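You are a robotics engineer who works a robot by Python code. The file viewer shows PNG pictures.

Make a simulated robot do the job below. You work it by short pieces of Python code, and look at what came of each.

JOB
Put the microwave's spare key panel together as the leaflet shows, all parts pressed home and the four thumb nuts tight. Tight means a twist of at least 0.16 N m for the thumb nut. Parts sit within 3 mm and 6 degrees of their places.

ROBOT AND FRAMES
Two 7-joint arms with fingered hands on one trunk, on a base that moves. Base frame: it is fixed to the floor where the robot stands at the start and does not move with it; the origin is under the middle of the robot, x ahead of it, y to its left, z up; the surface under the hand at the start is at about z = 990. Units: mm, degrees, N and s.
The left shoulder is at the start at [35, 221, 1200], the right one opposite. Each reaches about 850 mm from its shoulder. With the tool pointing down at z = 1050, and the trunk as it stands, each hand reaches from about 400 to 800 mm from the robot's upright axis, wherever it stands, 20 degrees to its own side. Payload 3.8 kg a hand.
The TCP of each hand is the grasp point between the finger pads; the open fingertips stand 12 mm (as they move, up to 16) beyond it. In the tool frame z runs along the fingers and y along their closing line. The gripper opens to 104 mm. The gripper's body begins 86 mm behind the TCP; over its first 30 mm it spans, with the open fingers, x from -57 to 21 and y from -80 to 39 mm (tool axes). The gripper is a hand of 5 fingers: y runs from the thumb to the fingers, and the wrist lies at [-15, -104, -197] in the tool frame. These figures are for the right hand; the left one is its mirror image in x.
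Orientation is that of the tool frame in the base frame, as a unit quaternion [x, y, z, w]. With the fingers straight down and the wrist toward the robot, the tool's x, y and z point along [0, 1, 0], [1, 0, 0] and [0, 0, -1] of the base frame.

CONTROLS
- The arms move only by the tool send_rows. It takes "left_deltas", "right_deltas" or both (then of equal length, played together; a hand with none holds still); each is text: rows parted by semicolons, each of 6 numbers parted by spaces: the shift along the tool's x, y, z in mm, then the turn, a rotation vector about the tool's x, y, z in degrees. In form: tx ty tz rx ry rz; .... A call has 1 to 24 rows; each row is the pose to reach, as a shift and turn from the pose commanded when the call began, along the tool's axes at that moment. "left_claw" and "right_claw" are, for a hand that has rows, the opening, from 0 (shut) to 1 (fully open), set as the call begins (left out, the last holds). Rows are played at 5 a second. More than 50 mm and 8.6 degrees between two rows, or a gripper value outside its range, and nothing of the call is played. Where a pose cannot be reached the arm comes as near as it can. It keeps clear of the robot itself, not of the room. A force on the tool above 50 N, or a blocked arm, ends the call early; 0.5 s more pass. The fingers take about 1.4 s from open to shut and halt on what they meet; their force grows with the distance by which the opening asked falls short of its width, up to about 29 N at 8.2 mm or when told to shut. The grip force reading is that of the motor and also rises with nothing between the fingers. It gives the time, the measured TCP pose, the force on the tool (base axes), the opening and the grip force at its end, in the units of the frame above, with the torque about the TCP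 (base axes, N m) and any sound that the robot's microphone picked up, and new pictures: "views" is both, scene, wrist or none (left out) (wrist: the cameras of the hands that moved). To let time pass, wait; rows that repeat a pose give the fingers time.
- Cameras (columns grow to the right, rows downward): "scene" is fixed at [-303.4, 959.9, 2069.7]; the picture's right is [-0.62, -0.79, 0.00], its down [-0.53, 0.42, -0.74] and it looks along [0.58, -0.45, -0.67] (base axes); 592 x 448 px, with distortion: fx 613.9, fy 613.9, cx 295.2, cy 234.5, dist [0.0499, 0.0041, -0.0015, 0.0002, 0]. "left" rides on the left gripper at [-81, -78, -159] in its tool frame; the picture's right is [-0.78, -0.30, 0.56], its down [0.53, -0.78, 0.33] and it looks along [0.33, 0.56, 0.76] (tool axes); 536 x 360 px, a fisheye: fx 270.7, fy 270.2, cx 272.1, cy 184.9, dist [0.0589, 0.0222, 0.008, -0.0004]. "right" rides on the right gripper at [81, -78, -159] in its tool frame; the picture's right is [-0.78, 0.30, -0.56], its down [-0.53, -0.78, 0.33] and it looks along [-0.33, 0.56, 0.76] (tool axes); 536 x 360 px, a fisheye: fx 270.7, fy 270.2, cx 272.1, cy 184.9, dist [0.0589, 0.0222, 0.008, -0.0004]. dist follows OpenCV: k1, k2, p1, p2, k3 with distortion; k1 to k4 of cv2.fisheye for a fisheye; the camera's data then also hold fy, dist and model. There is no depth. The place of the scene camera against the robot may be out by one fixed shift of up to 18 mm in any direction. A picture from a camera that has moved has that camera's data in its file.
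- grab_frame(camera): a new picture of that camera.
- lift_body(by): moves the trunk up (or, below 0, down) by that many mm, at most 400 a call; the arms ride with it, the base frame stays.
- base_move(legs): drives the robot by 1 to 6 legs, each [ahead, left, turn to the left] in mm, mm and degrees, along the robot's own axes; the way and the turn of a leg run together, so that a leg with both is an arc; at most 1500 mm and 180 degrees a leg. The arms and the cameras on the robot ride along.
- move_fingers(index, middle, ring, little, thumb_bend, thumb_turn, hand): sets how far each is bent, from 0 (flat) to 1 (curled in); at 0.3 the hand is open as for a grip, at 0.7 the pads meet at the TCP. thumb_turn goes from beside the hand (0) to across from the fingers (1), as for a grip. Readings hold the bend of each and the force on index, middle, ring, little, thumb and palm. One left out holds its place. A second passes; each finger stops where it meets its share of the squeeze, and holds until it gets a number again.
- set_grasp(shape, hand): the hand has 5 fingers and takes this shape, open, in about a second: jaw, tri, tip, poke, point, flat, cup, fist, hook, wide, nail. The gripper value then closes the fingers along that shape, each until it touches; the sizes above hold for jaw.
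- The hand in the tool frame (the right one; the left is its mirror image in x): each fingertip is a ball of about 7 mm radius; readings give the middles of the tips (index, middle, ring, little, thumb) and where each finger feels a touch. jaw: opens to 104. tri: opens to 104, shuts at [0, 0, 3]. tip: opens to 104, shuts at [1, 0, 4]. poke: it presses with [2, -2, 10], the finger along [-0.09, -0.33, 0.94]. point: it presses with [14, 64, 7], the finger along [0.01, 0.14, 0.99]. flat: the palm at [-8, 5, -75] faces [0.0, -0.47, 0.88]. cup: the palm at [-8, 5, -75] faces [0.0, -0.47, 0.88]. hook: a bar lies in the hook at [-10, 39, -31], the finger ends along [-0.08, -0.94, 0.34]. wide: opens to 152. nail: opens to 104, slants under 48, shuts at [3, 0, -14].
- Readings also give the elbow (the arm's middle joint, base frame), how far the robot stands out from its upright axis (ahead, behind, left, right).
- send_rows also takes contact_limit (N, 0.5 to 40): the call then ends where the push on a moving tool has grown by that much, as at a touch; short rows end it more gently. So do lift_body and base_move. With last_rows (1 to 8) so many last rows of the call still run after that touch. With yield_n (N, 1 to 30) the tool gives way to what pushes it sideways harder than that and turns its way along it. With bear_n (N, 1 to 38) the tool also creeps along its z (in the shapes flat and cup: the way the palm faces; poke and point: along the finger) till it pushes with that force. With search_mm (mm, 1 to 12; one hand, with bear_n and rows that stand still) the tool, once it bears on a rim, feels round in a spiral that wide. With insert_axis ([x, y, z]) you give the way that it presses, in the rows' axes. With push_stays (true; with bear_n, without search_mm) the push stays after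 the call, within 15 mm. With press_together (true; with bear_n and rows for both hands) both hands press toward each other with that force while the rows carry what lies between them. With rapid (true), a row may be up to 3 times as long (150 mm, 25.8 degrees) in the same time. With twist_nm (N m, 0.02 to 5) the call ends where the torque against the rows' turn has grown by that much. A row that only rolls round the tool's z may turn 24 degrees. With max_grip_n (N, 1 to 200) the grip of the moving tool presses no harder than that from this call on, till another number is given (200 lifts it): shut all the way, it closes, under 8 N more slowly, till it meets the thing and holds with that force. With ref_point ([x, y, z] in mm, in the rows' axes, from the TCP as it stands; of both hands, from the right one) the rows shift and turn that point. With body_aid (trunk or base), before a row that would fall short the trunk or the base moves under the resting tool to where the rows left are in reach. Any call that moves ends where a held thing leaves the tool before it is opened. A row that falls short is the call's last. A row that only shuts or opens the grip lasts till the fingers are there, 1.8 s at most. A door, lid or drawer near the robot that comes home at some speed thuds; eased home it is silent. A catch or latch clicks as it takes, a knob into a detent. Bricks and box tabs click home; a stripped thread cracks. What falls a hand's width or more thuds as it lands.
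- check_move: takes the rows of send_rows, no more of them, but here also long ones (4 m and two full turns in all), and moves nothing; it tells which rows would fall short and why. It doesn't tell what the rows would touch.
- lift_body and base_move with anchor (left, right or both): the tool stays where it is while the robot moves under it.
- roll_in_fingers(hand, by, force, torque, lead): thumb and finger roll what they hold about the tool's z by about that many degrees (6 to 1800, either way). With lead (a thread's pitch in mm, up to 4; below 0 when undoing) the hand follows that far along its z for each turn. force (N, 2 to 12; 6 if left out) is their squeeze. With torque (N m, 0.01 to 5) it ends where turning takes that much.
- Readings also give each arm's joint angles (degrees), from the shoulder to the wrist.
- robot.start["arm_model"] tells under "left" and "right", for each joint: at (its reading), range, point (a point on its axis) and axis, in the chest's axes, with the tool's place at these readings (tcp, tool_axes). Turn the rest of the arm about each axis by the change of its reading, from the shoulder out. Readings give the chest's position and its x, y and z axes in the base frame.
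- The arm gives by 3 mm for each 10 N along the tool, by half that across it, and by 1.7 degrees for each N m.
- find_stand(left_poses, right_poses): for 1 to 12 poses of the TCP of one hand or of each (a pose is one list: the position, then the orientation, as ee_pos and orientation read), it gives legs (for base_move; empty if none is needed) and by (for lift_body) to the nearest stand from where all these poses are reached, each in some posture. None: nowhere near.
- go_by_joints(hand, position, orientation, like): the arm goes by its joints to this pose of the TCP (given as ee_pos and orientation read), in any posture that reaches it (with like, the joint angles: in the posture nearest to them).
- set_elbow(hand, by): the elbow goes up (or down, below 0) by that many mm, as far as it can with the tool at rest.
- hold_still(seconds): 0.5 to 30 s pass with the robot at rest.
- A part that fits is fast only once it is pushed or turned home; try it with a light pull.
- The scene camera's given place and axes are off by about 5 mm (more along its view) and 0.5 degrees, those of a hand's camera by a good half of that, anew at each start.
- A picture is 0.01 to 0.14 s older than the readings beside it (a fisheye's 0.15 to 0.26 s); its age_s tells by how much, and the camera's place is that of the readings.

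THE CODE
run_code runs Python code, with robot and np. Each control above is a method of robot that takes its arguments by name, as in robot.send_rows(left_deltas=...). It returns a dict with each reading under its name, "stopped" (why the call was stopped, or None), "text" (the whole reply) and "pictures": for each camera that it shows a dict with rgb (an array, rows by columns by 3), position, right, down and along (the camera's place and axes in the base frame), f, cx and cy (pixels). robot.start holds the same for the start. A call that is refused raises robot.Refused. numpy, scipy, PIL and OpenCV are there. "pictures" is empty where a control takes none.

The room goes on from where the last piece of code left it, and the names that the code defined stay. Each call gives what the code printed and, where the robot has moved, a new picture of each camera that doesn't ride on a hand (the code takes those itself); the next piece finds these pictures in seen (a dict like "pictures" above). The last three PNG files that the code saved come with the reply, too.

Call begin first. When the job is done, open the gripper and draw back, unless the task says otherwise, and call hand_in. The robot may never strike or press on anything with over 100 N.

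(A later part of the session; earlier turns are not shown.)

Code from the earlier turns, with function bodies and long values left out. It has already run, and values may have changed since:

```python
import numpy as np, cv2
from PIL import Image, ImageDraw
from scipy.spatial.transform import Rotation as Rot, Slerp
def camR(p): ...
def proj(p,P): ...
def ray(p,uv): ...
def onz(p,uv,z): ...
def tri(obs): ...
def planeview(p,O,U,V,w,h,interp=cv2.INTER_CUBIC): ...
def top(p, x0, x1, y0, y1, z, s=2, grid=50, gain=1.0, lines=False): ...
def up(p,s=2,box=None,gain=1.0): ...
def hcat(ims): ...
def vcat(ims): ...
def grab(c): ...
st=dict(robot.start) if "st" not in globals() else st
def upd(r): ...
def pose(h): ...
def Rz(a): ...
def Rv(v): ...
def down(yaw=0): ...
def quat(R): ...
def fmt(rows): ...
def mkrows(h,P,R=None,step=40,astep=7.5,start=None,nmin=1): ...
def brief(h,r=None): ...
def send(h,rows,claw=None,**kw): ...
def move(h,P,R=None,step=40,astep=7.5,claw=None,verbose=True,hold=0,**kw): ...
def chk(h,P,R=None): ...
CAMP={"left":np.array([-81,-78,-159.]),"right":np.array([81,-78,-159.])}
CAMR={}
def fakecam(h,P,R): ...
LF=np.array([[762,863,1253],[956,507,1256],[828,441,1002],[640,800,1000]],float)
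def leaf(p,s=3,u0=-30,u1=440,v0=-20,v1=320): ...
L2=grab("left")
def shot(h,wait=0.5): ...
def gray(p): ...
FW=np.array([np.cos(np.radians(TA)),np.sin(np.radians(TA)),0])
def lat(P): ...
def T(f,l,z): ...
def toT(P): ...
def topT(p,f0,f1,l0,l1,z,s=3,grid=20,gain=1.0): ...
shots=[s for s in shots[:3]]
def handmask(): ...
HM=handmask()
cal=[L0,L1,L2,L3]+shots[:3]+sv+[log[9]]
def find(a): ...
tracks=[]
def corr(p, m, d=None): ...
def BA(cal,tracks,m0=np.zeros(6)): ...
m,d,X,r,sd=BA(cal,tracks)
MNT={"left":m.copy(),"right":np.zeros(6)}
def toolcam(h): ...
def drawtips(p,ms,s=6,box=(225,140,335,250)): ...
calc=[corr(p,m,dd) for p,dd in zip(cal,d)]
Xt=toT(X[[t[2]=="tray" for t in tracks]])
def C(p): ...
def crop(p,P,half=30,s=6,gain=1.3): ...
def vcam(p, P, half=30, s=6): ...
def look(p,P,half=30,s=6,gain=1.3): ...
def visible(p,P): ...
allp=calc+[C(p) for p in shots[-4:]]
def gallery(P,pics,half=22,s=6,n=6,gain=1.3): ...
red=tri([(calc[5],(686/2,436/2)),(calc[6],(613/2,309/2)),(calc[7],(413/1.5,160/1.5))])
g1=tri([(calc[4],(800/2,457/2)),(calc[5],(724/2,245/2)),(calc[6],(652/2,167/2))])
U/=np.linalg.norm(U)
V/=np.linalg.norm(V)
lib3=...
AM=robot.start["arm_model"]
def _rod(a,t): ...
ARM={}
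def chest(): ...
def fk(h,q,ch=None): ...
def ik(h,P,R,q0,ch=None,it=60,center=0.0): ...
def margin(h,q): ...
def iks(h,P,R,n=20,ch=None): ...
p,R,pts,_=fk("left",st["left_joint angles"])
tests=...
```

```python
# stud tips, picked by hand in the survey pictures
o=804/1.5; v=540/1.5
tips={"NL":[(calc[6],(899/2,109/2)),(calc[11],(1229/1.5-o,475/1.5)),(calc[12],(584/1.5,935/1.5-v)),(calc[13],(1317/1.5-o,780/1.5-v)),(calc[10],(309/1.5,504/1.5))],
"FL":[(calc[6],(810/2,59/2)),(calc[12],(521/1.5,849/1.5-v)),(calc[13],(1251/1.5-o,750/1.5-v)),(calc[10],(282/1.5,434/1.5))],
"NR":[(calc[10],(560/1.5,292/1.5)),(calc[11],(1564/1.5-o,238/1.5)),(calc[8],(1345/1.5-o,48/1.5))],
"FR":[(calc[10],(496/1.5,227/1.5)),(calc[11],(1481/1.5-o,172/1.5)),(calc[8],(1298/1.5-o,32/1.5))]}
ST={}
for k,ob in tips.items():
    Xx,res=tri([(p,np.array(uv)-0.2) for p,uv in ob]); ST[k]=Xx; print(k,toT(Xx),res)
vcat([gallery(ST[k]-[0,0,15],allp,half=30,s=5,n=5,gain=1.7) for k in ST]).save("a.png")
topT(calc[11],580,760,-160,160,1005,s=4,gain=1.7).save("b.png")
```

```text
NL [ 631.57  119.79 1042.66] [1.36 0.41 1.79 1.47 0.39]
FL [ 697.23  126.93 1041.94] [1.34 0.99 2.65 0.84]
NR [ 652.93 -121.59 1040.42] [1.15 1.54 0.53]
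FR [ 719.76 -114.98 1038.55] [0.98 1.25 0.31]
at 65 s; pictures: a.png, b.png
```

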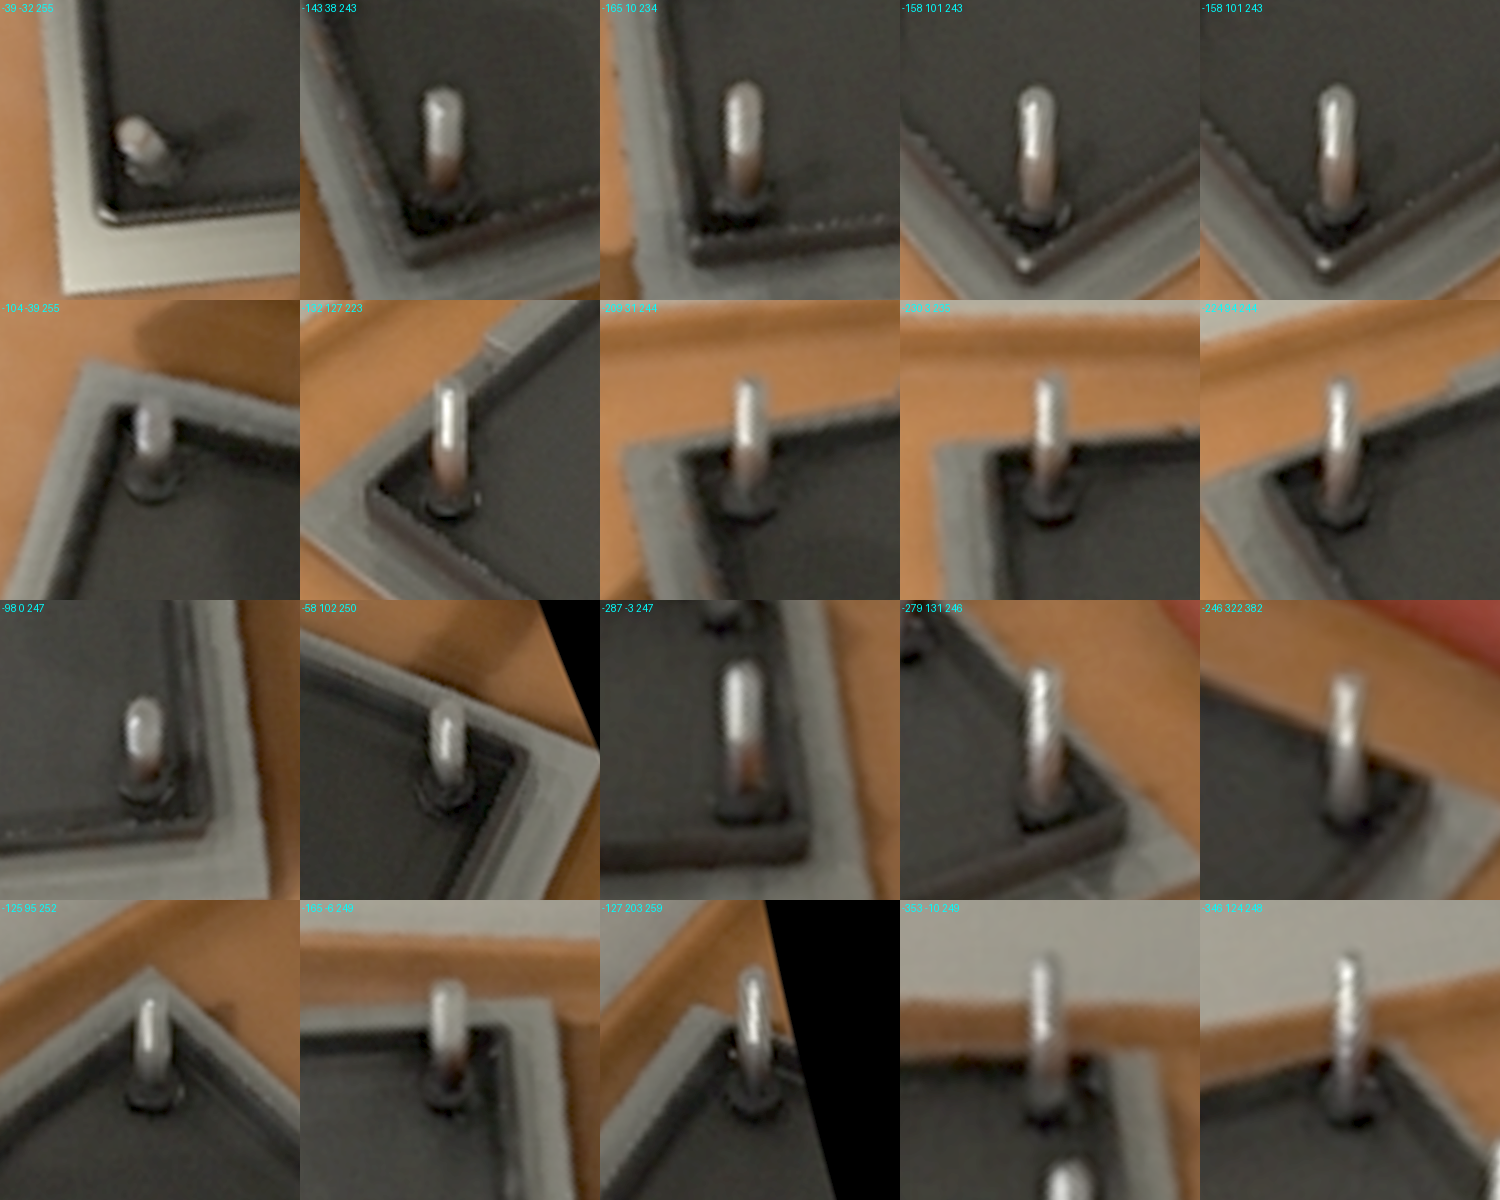

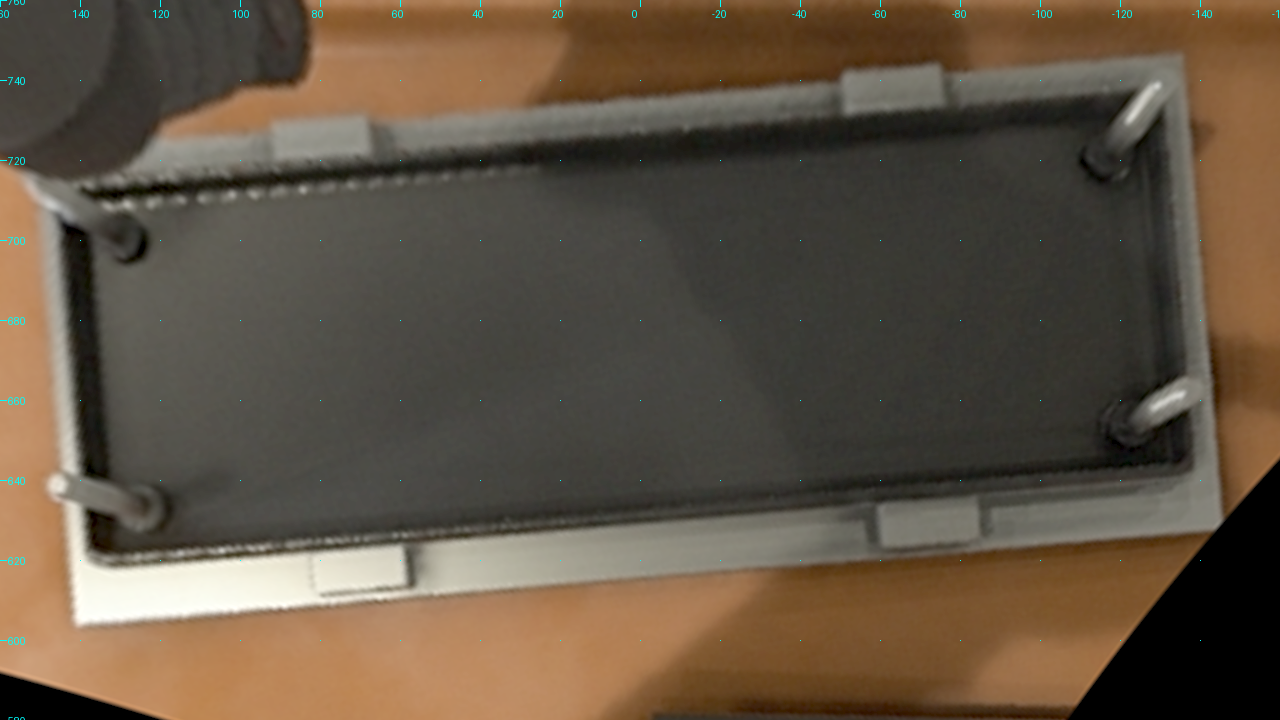

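```python
lib4=r'''
from scipy.ndimage import map_coordinates
def seg(p,q,ds=3,trim=1.5):
    p=np.asarray(p,float);q=np.asarray(q,float);L=np.linalg.norm(q-p);t=(q-p)/L
    n=ds if isinstance(ds,int) and ds<0 else None
    return p,q
def line(p,q,n,trim=0.08):
    p=np.asarray(p,float);q=np.asarray(q,float); s=np.linspace(trim,1-trim,n)[:,None]
    t=(q-p)/np.linalg.norm(q-p)
    return np.hstack([p+s*(q-p),np.tile(t,(n,1))])
def rect(cx,cy,L,W,z,nl=10,nw=5,trim=0.1):
    c=[(cx-L/2,cy-W/2,z),(cx+L/2,cy-W/2,z),(cx+L/2,cy+W/2,z),(cx-L/2,cy+W/2,z)]
    return np.vstack([line(c[i],c[(i+1)%4],nl if i%2==0 else nw,trim) for i in range(4)])
def circ(cx,cy,r,z,n=12):
    a=np.arange(n)*2*np.pi/n
    return np.c_[cx+r*np.cos(a),cy+r*np.sin(a),np.full(n,z),-np.sin(a),np.cos(a),np.zeros(n)]
def cylsil(cx,cy,r,z0,z1,cl,n=6):
    v=np.array([cx-cl[0],cy-cl[1]]); D=np.linalg.norm(v); v/=D; s=np.array([-v[1],v[0]])
    k=min(r/D,0.9); out=[]
    for sg in (1,-1):
        o=np.array([cx,cy])+sg*s*r*np.sqrt(1-k*k)-v*r*k
        out.append(line([*o,z0],[*o,z1],n,0))
    return np.vstack(out)
def frame(q):
    return np.array([q["x"],q["y"],q["z"]]), Rv([q.get("rx",0),q.get("ry",0),0])@Rz(q["psi"]-90)
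def worldE(model,q,p):
    o,R=frame(q); E=model(q,R.T@(p["position"]-o))
    return E[:,:3]@R.T+o,E[:,3:]@R.T
def esearch(p,P,Tn,rng=3,mask=None,thr=6):
    uv=proj(p,P); t=proj(p,P+0.3*Tn)-uv; t/=np.linalg.norm(t,axis=1,keepdims=True)+1e-9; n=np.c_[-t[:,1],t[:,0]]
    s=np.arange(-rng-.75,rng+.76,0.25); img=p["rgb"].astype(np.float32)
    prof=0
    for o in (-0.7,0,0.7):
        Q=(uv[:,None]+s[None,:,None]*n[:,None]+o*t[:,None]).astype(np.float32)
        prof=prof+cv2.remap(img,Q[...,0],Q[...,1],cv2.INTER_CUBIC)/3
    g=np.linalg.norm(prof[:,4:]-prof[:,:-4],axis=2); ss=s[2:-2]
    pk=np.zeros_like(g,bool); pk[:,1:-1]=(g[:,1:-1]>=g[:,:-2])&(g[:,1:-1]>=g[:,2:])
    k=(g*pk*np.exp(-0.5*(ss/(0.8*rng))**2)).argmax(1); i=np.arange(len(g)); ok=pk[i,k]; k=np.clip(k,1,len(ss)-2)
    a,b,c=g[i,k-1],g[i,k],g[i,k+1]; off=ss[k]+0.25*np.clip(0.5*(a-c)/(a-2*b+c-1e-9),-1,1)
    H,W=img.shape[:2]
    ok&=(b>thr)&(uv[:,0]>4)&(uv[:,0]<W-5)&(uv[:,1]>4)&(uv[:,1]<H-5)
    if mask is not None: ok&=mask[np.clip(uv[:,1].round().astype(int),0,H-1),np.clip(uv[:,0].round().astype(int),0,W-1)]>0
    return uv+off[:,None]*n,n,ok*np.clip(b/25,0,1)
def gn(f,x,it=4,eps=1e-3):
    for k in range(it):
        r=f(x); J=np.array([(f(x+eps*e)-r)/eps for e in np.eye(len(x))]).T
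        H=J.T@J+1e-9*np.eye(len(x)); x=x-np.linalg.solve(H,J.T@r)
    return x,np.linalg.inv(H)
SIGP=np.array([.8,.8,.8,.06,.06,.06])
def fit(items,pics,rngs=(4,3,2,1.5,1.2),camfree=False,sig=0.5,sigp=SIGP):
    """items: list of (model,q,free{key:sigma}[,picture indices]); pics: corrected pictures"""
    keys=[(i,k) for i,it in enumerate(items) for k in it[2]]
    x0=np.r_[[items[i][1].get(k,0) for i,k in keys],np.zeros(6*len(pics) if camfree else 0)]
    sg=np.r_[[items[i][2][k] for i,k in keys],np.tile(sigp,len(pics)) if camfree else []]
    def unpack(x):
        qs=[dict(it[1]) for it in items]
        for (i,k),v in zip(keys,x): qs[i][k]=float(v)
        ps=[corr(p,np.zeros(6),x[len(keys)+6*j:len(keys)+6*j+6]) if camfree else p for j,p in enumerate(pics)]
        return qs,ps
    pairs=[(i,j) for i,it in enumerate(items) for j in (it[3] if len(it)>3 else range(len(pics)))]
    x=x0.copy()
    for rng in rngs:
        qs,ps=unpack(x); obs=[]
        for i,j in pairs:
            P,Tn=worldE(items[i][0],qs[i],ps[j]); obs.append(esearch(ps[j],P,Tn,rng,ps[j].get("mask",HM if ps[j].get("hand")=="left" else None)))
        def raw(x):
            qs,ps=unpack(x)
            return np.concatenate([((proj(ps[j],worldE(items[i][0],qs[i],ps[j])[0])-t)*n).sum(1) for (i,j),(t,n,w) in zip(pairs,obs)])
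        w0=np.concatenate([o[2] for o in obs]); r=raw(x)
        J=np.array([(raw(x+1e-3*e)-r)/1e-3 for e in np.eye(len(x))]).T; dx=np.zeros(len(x))
        for k in range(8):
            e=r+J@dx; w=w0/(1+(e/max(0.4,rng*0.25))**2)/sig**2
            H=J.T@(J*w[:,None])+np.diag(1/sg**2); dx=-np.linalg.solve(H,J.T@(w*r)+(x-x0)/sg**2)
        x=x+dx
    qs,ps=unpack(x); sd=np.sqrt(np.diag(np.linalg.inv(H)))
    info=dict(n=int((w0>0).sum()),inl=int(((w0>0)&(np.abs(e)<0.6)).sum()),med=round(float(np.median(np.abs(e[w0>0]))),2) if (w0>0).any() else None,sd={f"{i}{k}":round(float(s),2) for (i,k),s in zip(keys,sd)},cam=x[len(keys):].reshape(-1,6))
    return qs,ps,info
def overlay(p,items,P,half=40,s=6,gain=1.3,col="lime",extra=None):
    O,Uu,Vv,w,h=vcam(p,P,half,s); im=look(p,P,half,s,gain); d=ImageDraw.Draw(im)
    z=np.cross(Uu,Vv); z/=np.linalg.norm(z); c=p["position"]; D=(O-c)@z
    def to(X):
        Y=c+(X-c)*(D/((X-c)@z))[:,None]-O; return np.c_[Y@Uu,Y@Vv]*s*s
    for k,(model,q) in enumerate(items):
        X,_=worldE(model,q,p)
        for u,v in to(X): d.ellipse([u-.8,v-.8,u+.8,v+.8],fill=[col,"magenta","cyan","yellow"][k%4])
    if extra is not None:
        for u,v in to(np.asarray(extra,float).reshape(-1,3)): d.line([u-4,v,u+4,v],fill="red"); d.line([u,v-4,u,v+4],fill="red")
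    return im
def rq(q): return {k:round(float(v),2) for k,v in q.items()}
'''
open("lib4.py","w").write(lib4); exec(lib4)
CORN=[(-1,-1),(-1,1),(1,-1),(1,1)]
def m_base(q,cl):
    E=[rect(0,0,q["L"],q["W"],0,40,16,0.03)]
    for i,j in CORN: E.append(cylsil(i*q["A"]/2,j*q["B"]/2,q["r"],24,40,cl,8))
    return np.vstack(E)
c=np.mean(list(ST.values()),0)
qB=dict(x=c[0],y=c[1],z=997,psi=27.9,L=290,W=118,A=242.5,B=66.2,r=3)
pics=[calc[i] for i in (4,5,6,7,8,9,10,11,12,13,14)]
qs,ps,info=fit([(m_base,qB,dict(x=3,y=3,z=5,psi=1,L=6,W=6,A=2,B=2,r=1))],pics,rngs=(5,4,3,2,1.5,1.2),camfree=True)
print(rq(qs[0]),info); qB=qs[0]
vcat([overlay(ps[i],[(m_base,qB)],[qB["x"],qB["y"],1010],160,3).crop((0,200,960,760)) for i in (7,9)]).save("a.png")
```

```text
{'x': 620.56, 'y': 264.61, 'z': 1003.69, 'psi': 27.55, 'L': 289.0, 'W': 117.89, 'A': 241.6, 'B': 66.02, 'r': 2.58} {'n': 1033, 'inl': 857, 'med': 0.21, 'sd': {'0x': 0.4, '0y': 0.27, '0z': 0.51, '0psi': 0.03, '0L': 0.48, '0W': 0.21, '0A': 0.41, '0B': 0.17, '0r': 0.04}, 'cam': array([[-0.76, -0.71, -0.07, -0.02,  0.02, -0.02],
       [ 1.26,  0.49,  0.22,  0.01, -0.04, -0.  ],
       [ 0.49,  0.31,  0.77,  0.01, -0.04, -0.  ],
       [-0.33,  0.48, -0.91,  0.  ,  0.05,  0.01],
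       [-0.08, -1.77, -0.72, -0.07,  0.04, -0.05],
       [-0.81,  0.08, -1.15, -0.02,  0.06,  0.01],
       [-0.36,  0.85, -0.49,  0.  , -0.  ,  0.04],
       [ 0.38, -0.12, -2.7 , -0.04,  0.03,  0.02],
       [ 0.24,  0.08,  1.88,  0.  , -0.02,  0.04],
       [-0.62,  0.01,  2.68,  0.01, -0.09, -0.03],
       [ 0.68,  0.25,  0.32, -0.  , -0.03,  0.01]])}
at 65 s; pictures: a.png
```

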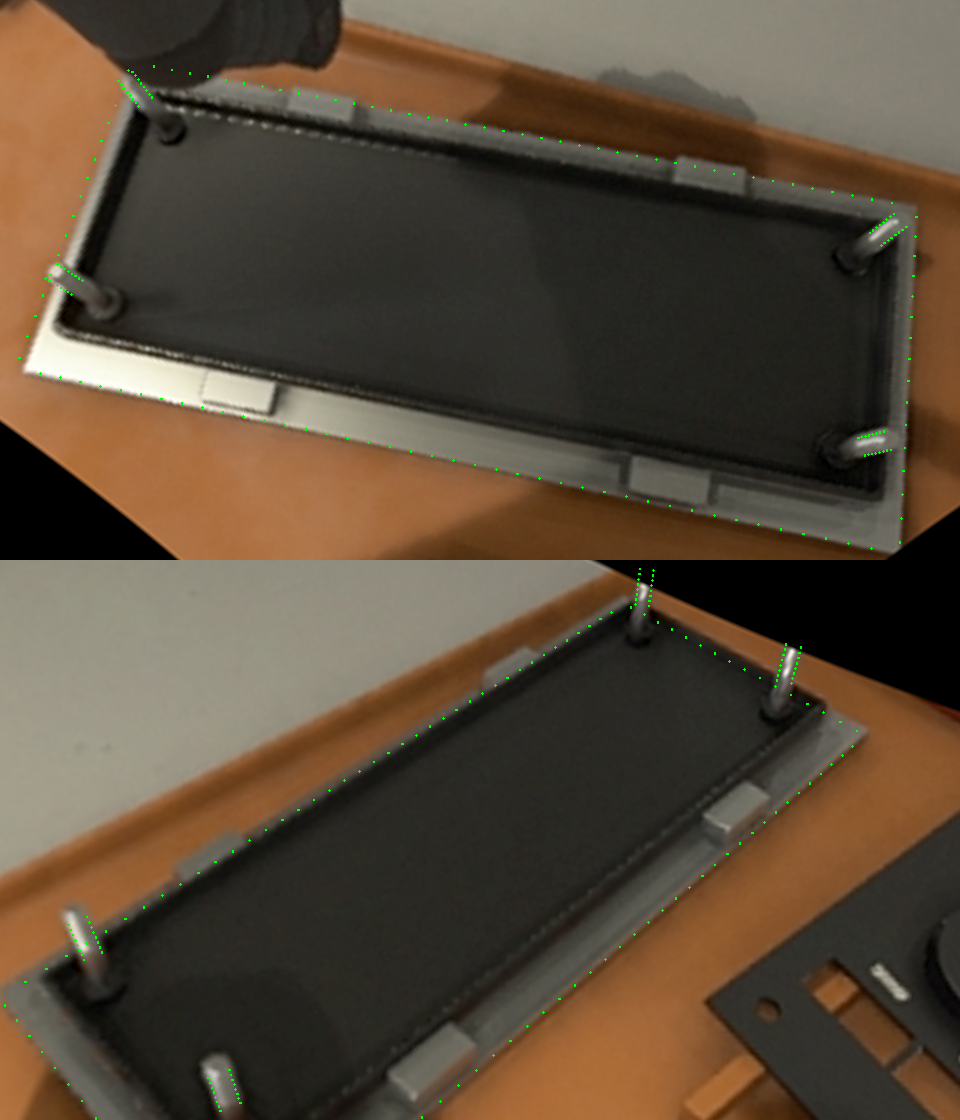

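```python
def boxsil(cx,cy,L,W,z0,z1,cl,nl=10,nw=5,trim=0.1):
    c=[(cx-L/2,cy-W/2),(cx+L/2,cy-W/2),(cx+L/2,cy+W/2),(cx-L/2,cy+W/2)]
    face=[cl[1]<cy-W/2,cl[0]>cx+L/2,cl[1]>cy+W/2,cl[0]<cx-L/2]
    return np.vstack([line((*c[i],z0 if face[i] else z1),(*c[(i+1)%4],z0 if face[i] else z1),nl if i%2==0 else nw,trim) for i in range(4)])
def m_base(q,cl):
    E=[boxsil(0,0,q["L"],q["W"],0,q["t"],cl,40,16,0.03)]
    for i,j in CORN: E.append(cylsil(i*q["A"]/2,j*q["B"]/2,q["r"],24,42,cl,10))
    return np.vstack(E)
qB=dict(x=c[0],y=c[1],z=993,psi=27.9,L=292,W=118,A=242.5,B=66.2,r=3,t=4)
qs,ps,info=fit([(m_base,qB,dict(x=3,y=3,z=5,psi=1,L=6,W=6,A=2,B=2,r=.1,t=3))],pics,rngs=(4,3,2.5,2,1.5,1.2),camfree=True)
print(rq(qs[0]),info); qB=qs[0]
ims=[overlay(ps[i],[(m_base,qB)],[qB["x"],qB["y"],1010],160,3).crop((0,200,960,760)) for i in (7,9)]
vcat(ims).save("a.png")
KEYS=[(a,b) for a in (48,18,-12,-99) for b in (18,-18)]
def m_pcb0(q,cl):
    E=[boxsil(0,0,q["L"],q["W"],-q["t"],0,cl,40,16,0.03)]
    for i,j in CORN: E.append(circ(i*q["A"]/2,j*q["B"]/2,q["r"],0,12))
    return np.vstack(E)
c2=T(484,282.5,1005)
qP=dict(x=c2[0],y=c2[1],z=1006,psi=112.8,L=258,W=83,A=242,B=66,r=3.4,t=2)
pp=[calc[i] for i in (0,5,6,7,14)]+[C(shots[-1])]
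qs,ps,info=fit([(m_pcb0,qP,dict(x=3,y=3,z=5,psi=1,L=6,W=6,A=3,B=2,r=1,t=.5))],pp,rngs=(5,4,3,2.5,2,1.5,1.2),camfree=True)
print(rq(qs[0]),info); qP=qs[0]
hcat([overlay(ps[i],[(m_pcb0,qP)],[qP["x"],qP["y"],1006],140,3) for i in (3,4)]).save("b.png")
```

```text
{'x': 620.81, 'y': 264.03, 'z': 997.9, 'psi': 27.51, 'L': 289.31, 'W': 115.27, 'A': 241.54, 'B': 66.25, 'r': 2.91, 't': 3.74} {'n': 1090, 'inl': 940, 'med': 0.19, 'sd': {'0x': 0.4, '0y': 0.27, '0z': 0.54, '0psi': 0.03, '0L': 0.52, '0W': 0.29, '0A': 0.42, '0B': 0.17, '0r': 0.03, '0t': 0.38}, 'cam': array([[-2.24, -0.47, -0.57, -0.01,  0.06, -0.03],
       [ 0.85,  0.86,  1.96,  0.01, -0.09,  0.06],
       [-0.29,  0.48, -0.99,  0.02,  0.04,  0.01],
       [ 0.44,  0.12,  0.6 , -0.  , -0.03,  0.01],
       [ 0.05, -0.25,  1.24,  0.  , -0.06, -0.01],
       [-1.04, -0.43, -1.63, -0.04,  0.08, -0.01],
       [ 0.05,  0.28, -1.79, -0.02, -0.  , -0.01],
       [ 0.63,  0.27, -1.79,  0.03,  0.  , -0.03],
       [ 0.93, -0.05,  4.52, -0.03, -0.13,  0.06],
       [-0.04, -0.48,  0.07,  0.03,  0.01, -0.05],
       [ 0.71, -0.31, -1.75, -0.02,  0.05, -0.01]])}
{'x': 334.68, 'y': 447.3, 'z': 1009.19, 'psi': 112.78, 'L': 256.06, 'W': 82.07, 'A': 241.84, 'B': 66.09, 'r': 3.19, 't': 1.62} {'n': 519, 'inl': 502, 'med': 0.11, 'sd': {'0x': 0.39, '0y': 0.45, '0z': 1.1, '0psi': 0.04, '0L': 0.91, '0W': 0.33, '0A': 0.86, '0B': 0.3, '0r': 0.06, '0t': 0.43}, 'cam': array([[ 0.06,  0.19, -0.11,  0.01, -0.01,  0.02],
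       [-0.12,  0.17, -0.07,  0.  ,  0.  ,  0.01],
       [-0.23,  0.06, -0.12,  0.  ,  0.  ,  0.01],
       [-0.22,  0.75, -0.19,  0.02, -0.  ,  0.  ],
       [ 0.21, -0.51,  0.49,  0.01, -0.  ,  0.01],
       [ 0.45, -0.6 , -0.08, -0.02, -0.01, -0.03]])}
at 65 s; pictures: a.png, b.png
```

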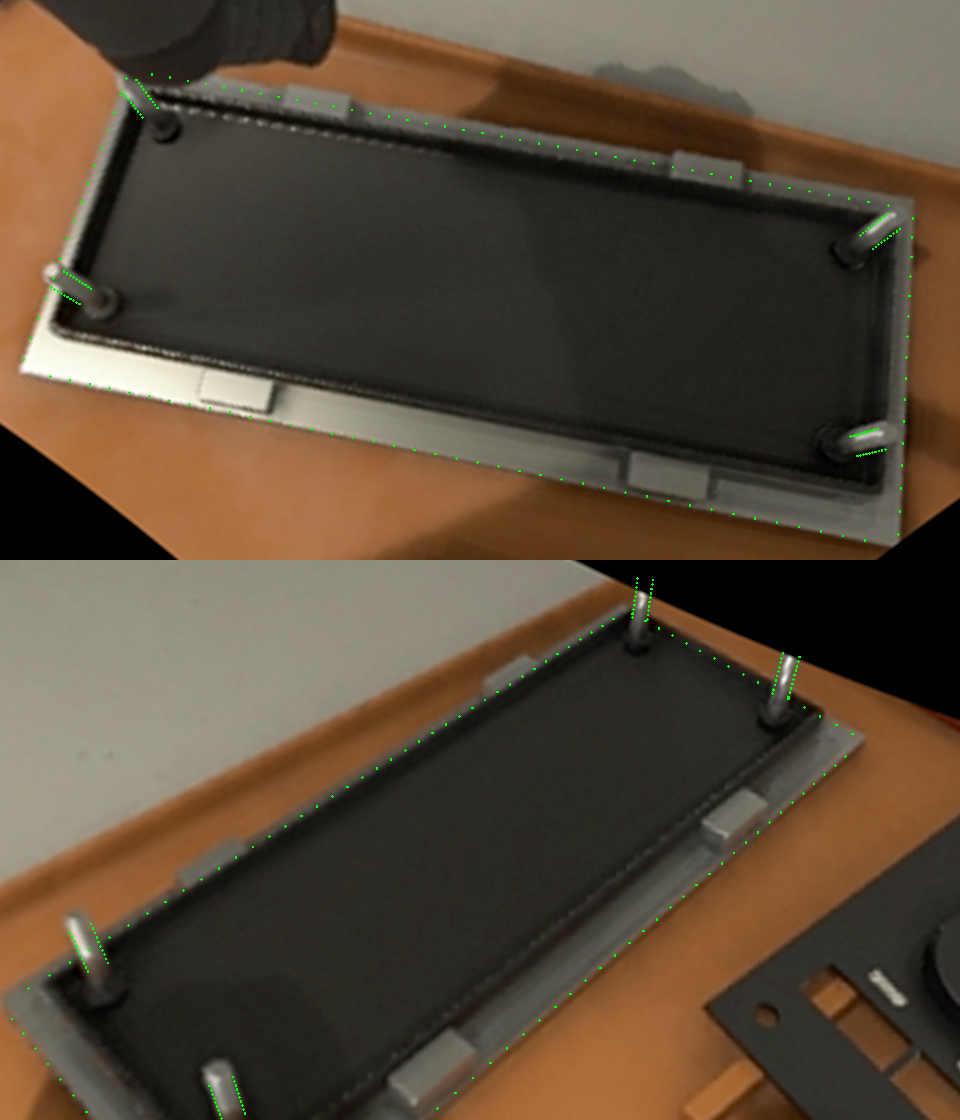

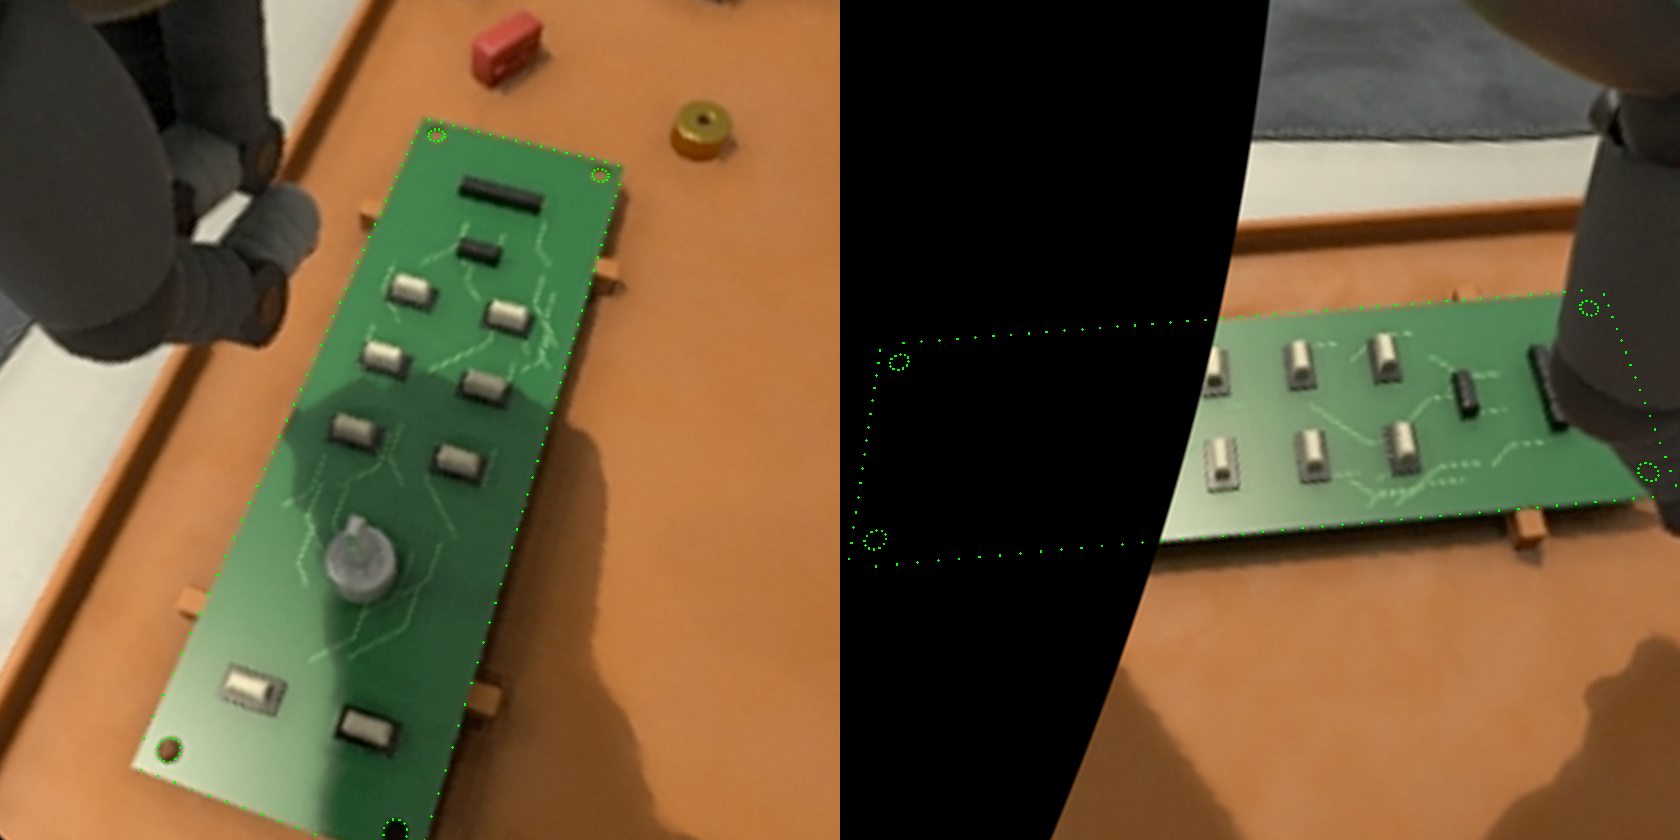

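```python
lib4=lib4.replace('def esearch(p,P,Tn,rng=3,mask=None,thr=6):','def esearch(p,P,Tn,rng=3,mask=None,thr=6,chan=None):').replace('    g=np.linalg.norm(prof[:,4:]','    if chan is not None: prof=chan(prof)\n    g=np.linalg.norm(prof[:,4:]').replace('HM if ps[j].get("hand")=="left" else None)))','HM if ps[j].get("hand")=="left" else None),chan=getattr(items[i][0],"chan",None)))')
lib4=lib4.replace('''        qs=[dict(it[1]) for it in items]
        for (i,k),v in zip(keys,x): qs[i][k]=float(v)
''','''        qs=[dict(it[1]) for it in items]
        for (i,k),v in zip(keys,x): qs[i][k]=float(v)
        for i,it in enumerate(items):
            for j in range(i):
                if items[j][1] is it[1]: qs[j].update({k:qs[i][k] for k in it[2]}); qs[i]=qs[j]; break
''')
exec(lib4); open("lib4.py","w").write(lib4)
def ch_orange(a): return (a[...,:1]-a[...,2:3])
def m_hold(q,cl): return boxsil(0,0,q["L"],q["W"],0,q["t"],cl,40,16,0.03)
m_hold.chan=ch_orange
def m_studs(q,cl): return np.vstack([cylsil(i*q["A"]/2,j*q["B"]/2,q["r"],1020-q["z"],1037-q["z"],cl,10) for i,j in CORN])
qB=dict(x=c[0],y=c[1],z=996,psi=27.8,L=290,W=116,A=242,B=66,r=3,t=4)
qs,ps,info=fit([(m_hold,qB,dict(x=3,y=3,z=5,psi=1,L=6,W=6,t=3))],pics,rngs=(5,4,3,2.5,2,1.5,1.2),camfree=True)
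print(rq(qs[0]),info); qB=qs[0]
def A2W(a,b,z,q=None):
    q=qB if q is None else q
    o,R=frame(q); P=o+R@np.array([a,b,0.]); P[2]=z; return P
rows=[]
for i,j in CORN:
    P=A2W(i*121,j*33,1028); cs=sorted([p for p in ps if visible(p,P)],key=lambda p:np.linalg.norm(p["position"]-P))[:5]
    rows.append(hcat([overlay(p,[(m_hold,qB),(m_studs,qB)],P,25,6,1.6,extra=[A2W(i*121,j*33,z) for z in (1010,1045)]) for p in cs]))
vcat(rows).save("a.png")
```

```text
{'x': 621.47, 'y': 264.34, 'z': 1003.84, 'psi': 27.71, 'L': 290.9, 'W': 120.16, 'A': 242.0, 'B': 66.0, 'r': 3.0, 't': 0.1} {'n': 655, 'inl': 618, 'med': 0.18, 'sd': {'0x': 0.42, '0y': 0.28, '0z': 0.58, '0psi': 0.04, '0L': 0.58, '0W': 0.35, '0t': 0.46}, 'cam': array([[ 0.22, -0.49,  0.15, -0.01, -0.01, -0.  ],
       [ 0.04,  0.47, -0.03,  0.  , -0.01,  0.02],
       [-0.25,  0.09,  0.27,  0.  , -0.01, -0.  ],
       [-0.42, -0.05, -0.34,  0.01,  0.02, -0.01],
       [ 0.39, -0.6 , -0.38, -0.05,  0.02, -0.01],
       [-0.06,  0.01, -0.33, -0.01,  0.02,  0.  ],
       [-0.02,  0.58, -0.02,  0.03,  0.01, -0.03],
       [ 0.03, -0.13,  0.31, -0.01,  0.01, -0.01],
       [-0.23,  0.27,  0.04, -0.  ,  0.  ,  0.01],
       [ 0.46, -0.1 , -0.29,  0.03, -0.  ,  0.02],
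       [-0.15, -0.06,  0.42,  0.01, -0.03,  0.01]])}
at 65 s; pictures: a.png
```

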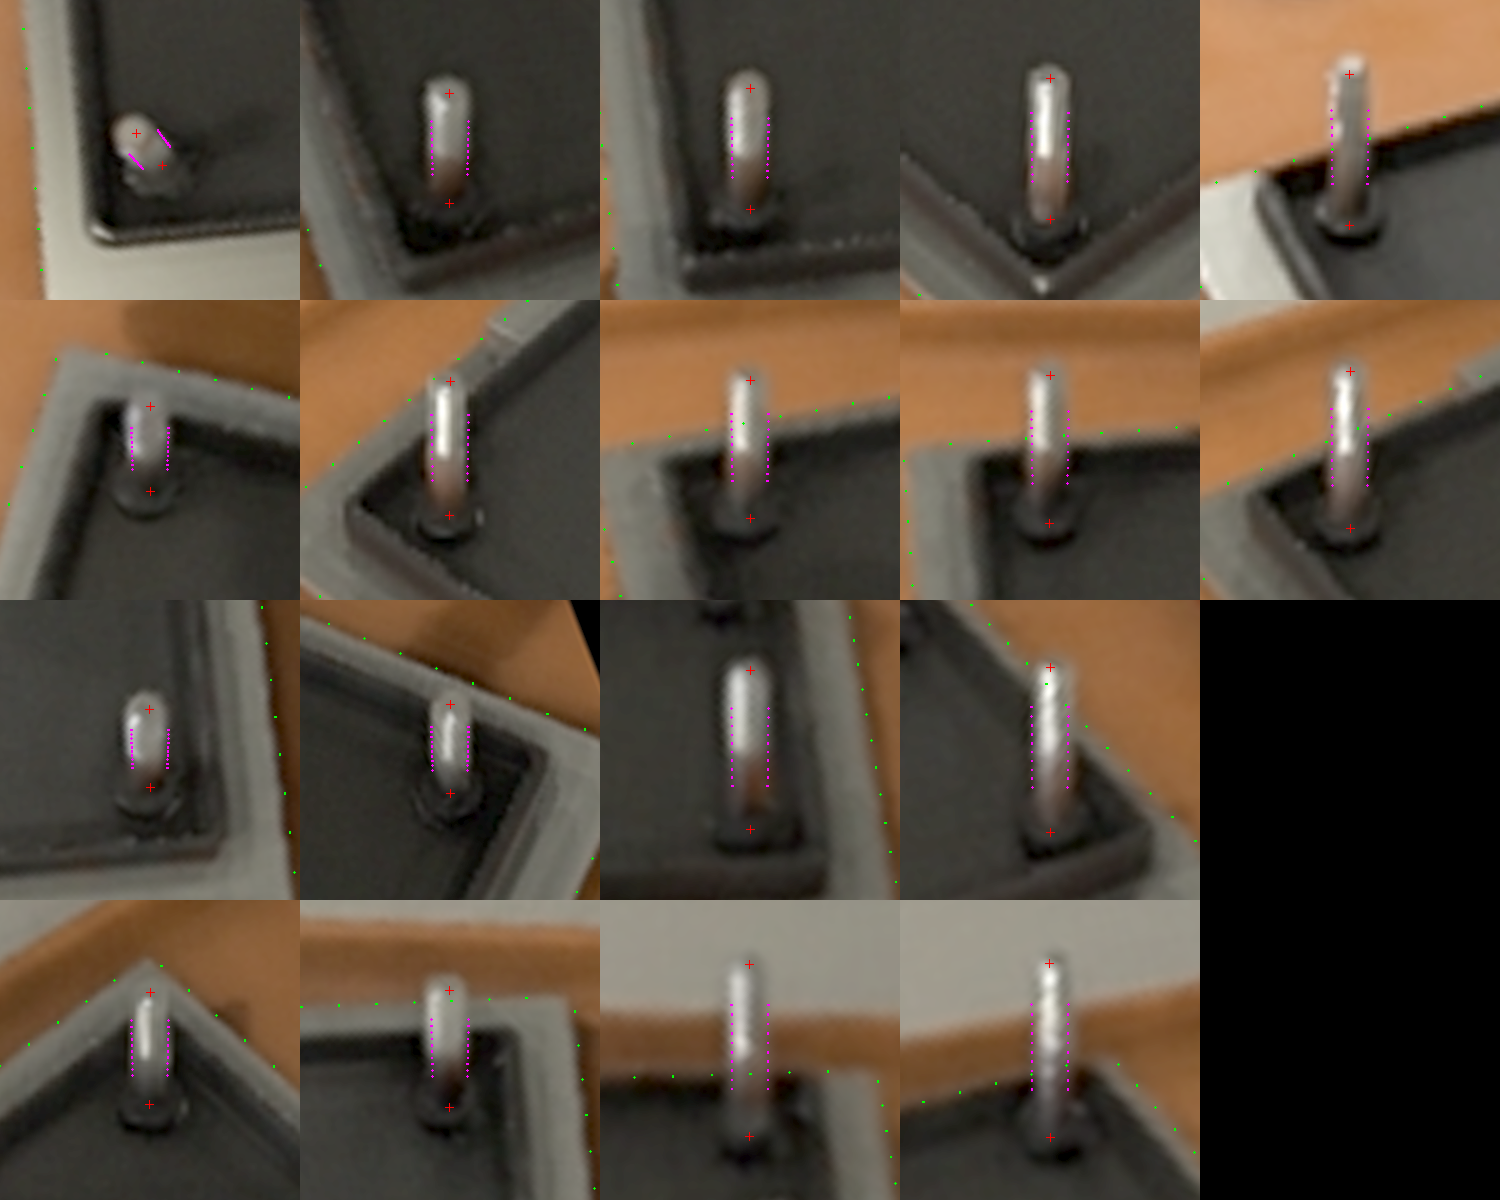

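```python
qS=dict(qB); qs,_,info=fit([(m_studs,qS,dict(x=1,y=1,psi=.3,r=.3))],ps,rngs=(1.5,1.2,1.2)); qS=qs[0]; print(rq(qS),info["med"],info["sd"])
basepics=ps
def tcpof(p):
    ct=corr(toolcam(p["hand"]),MNT[p["hand"]]); R=camR(p).T@camR(ct); return p["position"]-R@ct["position"],R
def snap(h="left",wait=0.5):
    p=shot(h,wait)
    # average the two independent noisy readings of place
    q=dict(p); Rm=camR(p).T@CAMR[h]; q["position"]=0.5*(p["position"]+p["P"]+Rm@CAMP[h])
    q=C(q); shots[-1]=q
    return q
def relrows(h,dP=(0,0,0),dR=None,about=None,step=40,astep=7.5,nmin=1):
    P,R=pose(h); dR=np.eye(3) if dR is None else dR; about=P if about is None else np.asarray(about,float)
    P2=about+dR@(P-about)+np.asarray(dP,float)
    return mkrows(h,P2,dR@R,step,astep,nmin=nmin)
def rel(h,dP=(0,0,0),dR=None,about=None,step=40,astep=7.5,claw=None,hold=0,verbose=True,nmin=1,**kw):
    rows=relrows(h,dP,dR,about,step,astep,nmin); rows+= [rows[-1]]*hold
    r=send(h,rows,claw,**kw)
    if verbose or r["stopped"]: brief(h)
    return r
upd(robot.set_grasp(shape="tri",hand="left"))
Pp=np.array([qP["x"],qP["y"],1100]); print(chk("left",Pp,down(112.8)))
```

```text
{'x': 621.19, 'y': 264.69, 'z': 1003.84, 'psi': 27.64, 'L': 290.9, 'W': 120.16, 'A': 242.0, 'B': 66.0, 'r': 3.07, 't': 0.1} 0.26 {'0x': 0.06, '0y': 0.04, '0psi': 0.02, '0r': 0.03}
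left hand would fall short: row 5, 6, 7 (row 5: joint 1, 6 at its end (1 is at the shoulder); short by 9.0 mm and 9.0 degrees; another posture of the arm reaches the last pose; with body_aid the robot looks for a place from which the rows are in reach)
left fingertips at the last pose, as now bent (base frame): [[319.0, 498.0, 1095.0], [304.0, 490.0, 1094.0], [312.0, 429.0, 1154.0], [303.0, 424.0, 1160.0], [356.0, 392.0, 1097.0]]
at 66 s; pictures: scene
```

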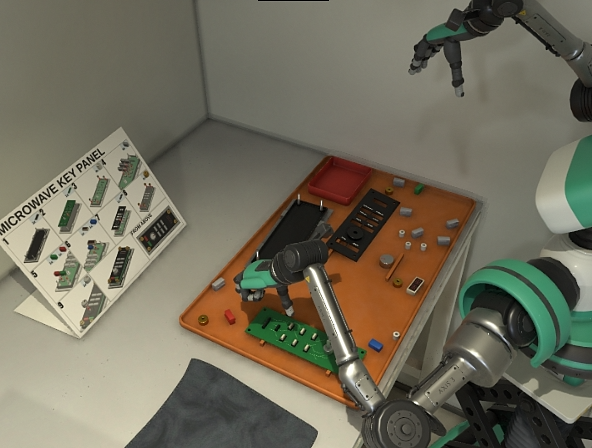

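```python
def interp(P0,R0,P1,R1,n):
    s=Slerp([0,1],Rot.from_matrix([R0,R1])); return [(P0+(P1-P0)*t,s(t).as_matrix()) for t in np.linspace(0,1,n+1)[1:]]
def follow(h,q,poses,ch=None):
    out=[]
    for P,R in poses:
        q,e,pts=ik(h,P,R,q,ch,it=16,center=1); out.append((q.copy(),e,margin(h,q),pts[3]))
    return out
def jpath(h,q0,q1,n=10):
    out=[]
    for t in np.linspace(0,1,n+1):
        p,R,pts,_=fk(h,np.array(q0)*(1-t)+np.array(q1)*t); out.append((toT(p).round(),round(np.degrees(np.arccos(-R[2,2]))),toT(pts[3]).round(),toT(pts[5]).round()))
    return out
Pb=A2W(0,0,1090,qS)
for q,mg,el in iks("left",Pp-[0,0,90],down(112.8),n=40):
    o=follow("left",q,interp(Pp-[0,0,90],down(112.8),Pp,down(112.8),2)+interp(Pp,down(112.8),Pb,down(27.7),12)+interp(Pb,down(27.7),Pb-[0,0,75],down(27.7),2))
    print(q.round(),round(mg),toT(el).round(),"| min margin",round(min(x[2] for x in o)),"maxerr",round(max(x[1] for x in o),1),o[1][0].round(),o[-1][0].round())
print(st["left_joint angles"])
```

```text
[ -5. 124.  -3. 123. -89.  92. -33.] 21 [ 265.  393. 1354.] | min margin 7 maxerr 0.0 [  6. 130.  -2. 120. -80.  99. -42.] [ -55.  140.   49.   88. -104.   60. -100.]
[ -5. 123.  -3. 123.  90. -93. 147.] 21 [ 265.  396. 1350.] | min margin 7 maxerr 0.0 [  6. 129.  -2. 120. 100. -99. 138.] [-55. 140.  50.  88.  75. -60.  80.]
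[  40.  -17.   33.  123.  -79. -109.   36.] 6 [260.  52. 984.] | min margin 4 maxerr 0.0 [  58.  -18.   33.  120.  -93. -109.   25.] [ 49.   1.   0.  88. -15. -98.  20.]
[  40.  -17.   33.  123.  101.  109. -144.] 6 [260.  52. 984.] | min margin 4 maxerr 0.0 [  58.  -18.   33.  120.   87.  109. -155.] [  50.   -5.    6.   88.  157.   96. -166.]
[150. -20. 145. 123.  -5.  36. -85.] 2 [ 252.   41. 1415.] | min margin 1 maxerr 120.4 [163. -21. 144. 120. -10.  49. -89.] [ 141.  -22.  146.   91.   37.   19. -171.]
[-29.1, 73.9, 62.1, 116.0, 69.8, -87.6, 28.4]
at 66 s; pictures: none, as the robot has not moved
```

```python
WALL=-383
HANDPTS={"left":np.array([[0,0,11],[58,0,-20],[-24,0,-20],[58,70,-20],[-24,70,-20],[0,-68,0],[58,-68,-90],[-24,-68,-90],[58,40,-100],[-105,-78,-159],[-90,-100,-175],[-85,-60,-145]],float)}
def clear(h,q,ch=None):
    p,R,pts,_=fk(h,q,ch); H=toT(p+HANDPTS[h]@R.T); el=toT(pts[3]); wr=toT(pts[5])
    wall=min(H[:,1].min()-WALL,el[1]-65-WALL,wr[1]-65-WALL)
    tab=max(el[2]-65-1030,270-el[0]-65)
    return wall,tab,H[:,2].min()
def bestq(h,P,R,qref=None,n=16,wd=0.12):
    qc=np.array(st[h+"_joint angles"] if qref is None else qref)
    c=[o[0] for o in iks(h,P,R,n=n)]
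    q,e,_=ik(h,P,R,qc,center=1)
    if e<1: c.append(q)
    c=[q for q in c if clear(h,q)[1]>25]
    c.sort(key=lambda q:-(min(margin(h,q),28)-wd*np.linalg.norm(q-qc)))
    return c[0] if c else None
def goj(h,P,R,q1=None,dry=False,zmin=1060,n=None,verbose=True):
    P=np.asarray(P,float); q0=np.array(st[h+"_joint angles"]); P0,R0=pose(h)
    q1=bestq(h,P,R) if q1 is None else ik(h,P,R,q1)[0]
    if q1 is None: raise RuntimeError("no posture")
    if n is None: n=int(max(1,np.ceil(np.abs(q1-q0).max()/45)))
    wps=[]
    for k in range(1,n+1):
        t=k/n; qg=q0*(1-t)+q1*t; pg,Rg,_,_=fk(h,qg)
        if k==n: Pk,Rk=P,R
        else:
            Pk=pg.copy(); Pk[2]=max(pg[2],P0[2]*(1-t)+P[2]*t); Rk=Rg
            ax=np.cross(Rg[:,2],[0,0,-1]); an=np.degrees(np.arccos(np.clip(-Rg[2,2],-1,1)))
            if 1<an<45 and -R[2,2]>0.99 and -R0[2,2]>0.99: Rk=Rv(ax/np.linalg.norm(ax)*an)@Rg
        q,e,_=ik(h,Pk,Rk,qg)
        if e>1 and k<n: Pk,Rk,q=pg,Rg,qg
        elif e>1: raise RuntimeError("target not reached")
        wps.append((Pk,Rk,q))
    cl=[];qa=q0; tilt=0
    for _,_,qb in wps:
        for t in np.linspace(0,1,8):
            qq=qa*(1-t)+qb*t; cl.append(clear(h,qq)); tilt=max(tilt,np.degrees(np.arccos(np.clip(-fk(h,qq)[1][2,2],-1,1))))
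        qa=qb
    cl=np.array(cl).min(0)
    if verbose: print("goj q1",q1.round(),"margin %.0f"%margin(h,q1),"n",n,"wall/elbow/lowest",cl.round(),"tilt %.0f"%tilt)
    if dry: return q1
    if cl[0]<15 or cl[1]<10 or cl[2]<zmin: raise RuntimeError("path not clear")
    for Pk,Rk,q in wps:
        r=upd(robot.go_by_joints(hand=h,position=[float(v) for v in Pk],orientation=quat(Rk),like=[float(v) for v in q]))
        if r["stopped"]: brief(h); raise RuntimeError("stopped: "+str(r["stopped"]))
    if verbose: brief(h); print("   q",st[h+"_joint angles"])
    return q1
q1=goj("left",Pp,down(112.8),q1=[6,129,-2,120,100,-99,138])
p=snap(); up(p).save("a.png"); print(st["left_fingertips"])
```

```text
goj q1 [  6. 129.  -2. 120. 100. -99. 138.] margin 16 n 3 wall/elbow/lowest [ 437.   52. 1084.] tilt 2
left p [ 335.2  445.7 1100.4] z [ 0. -0. -1.] yaw 112.7 F [-0.3, 0.1, 0.7] M [0.01, 0.0, 0.02] w 97.9 gf 0.0 ff [0.0, 0.0, 0.0, 0.0, 0.1, 0.1] | stop: None
   q [6.2, 127.8, -0.9, 120.2, 99.3, -100.1, 138.5]
[[-8.9, 53.9, 3.9], [7.7, 58.8, 3.7], [24.7, -6.6, -55.9], [35.8, -8.2, -61.0], [0.1, -58.6, 1.7]]
at 70 s; pictures: scene, a.png
```

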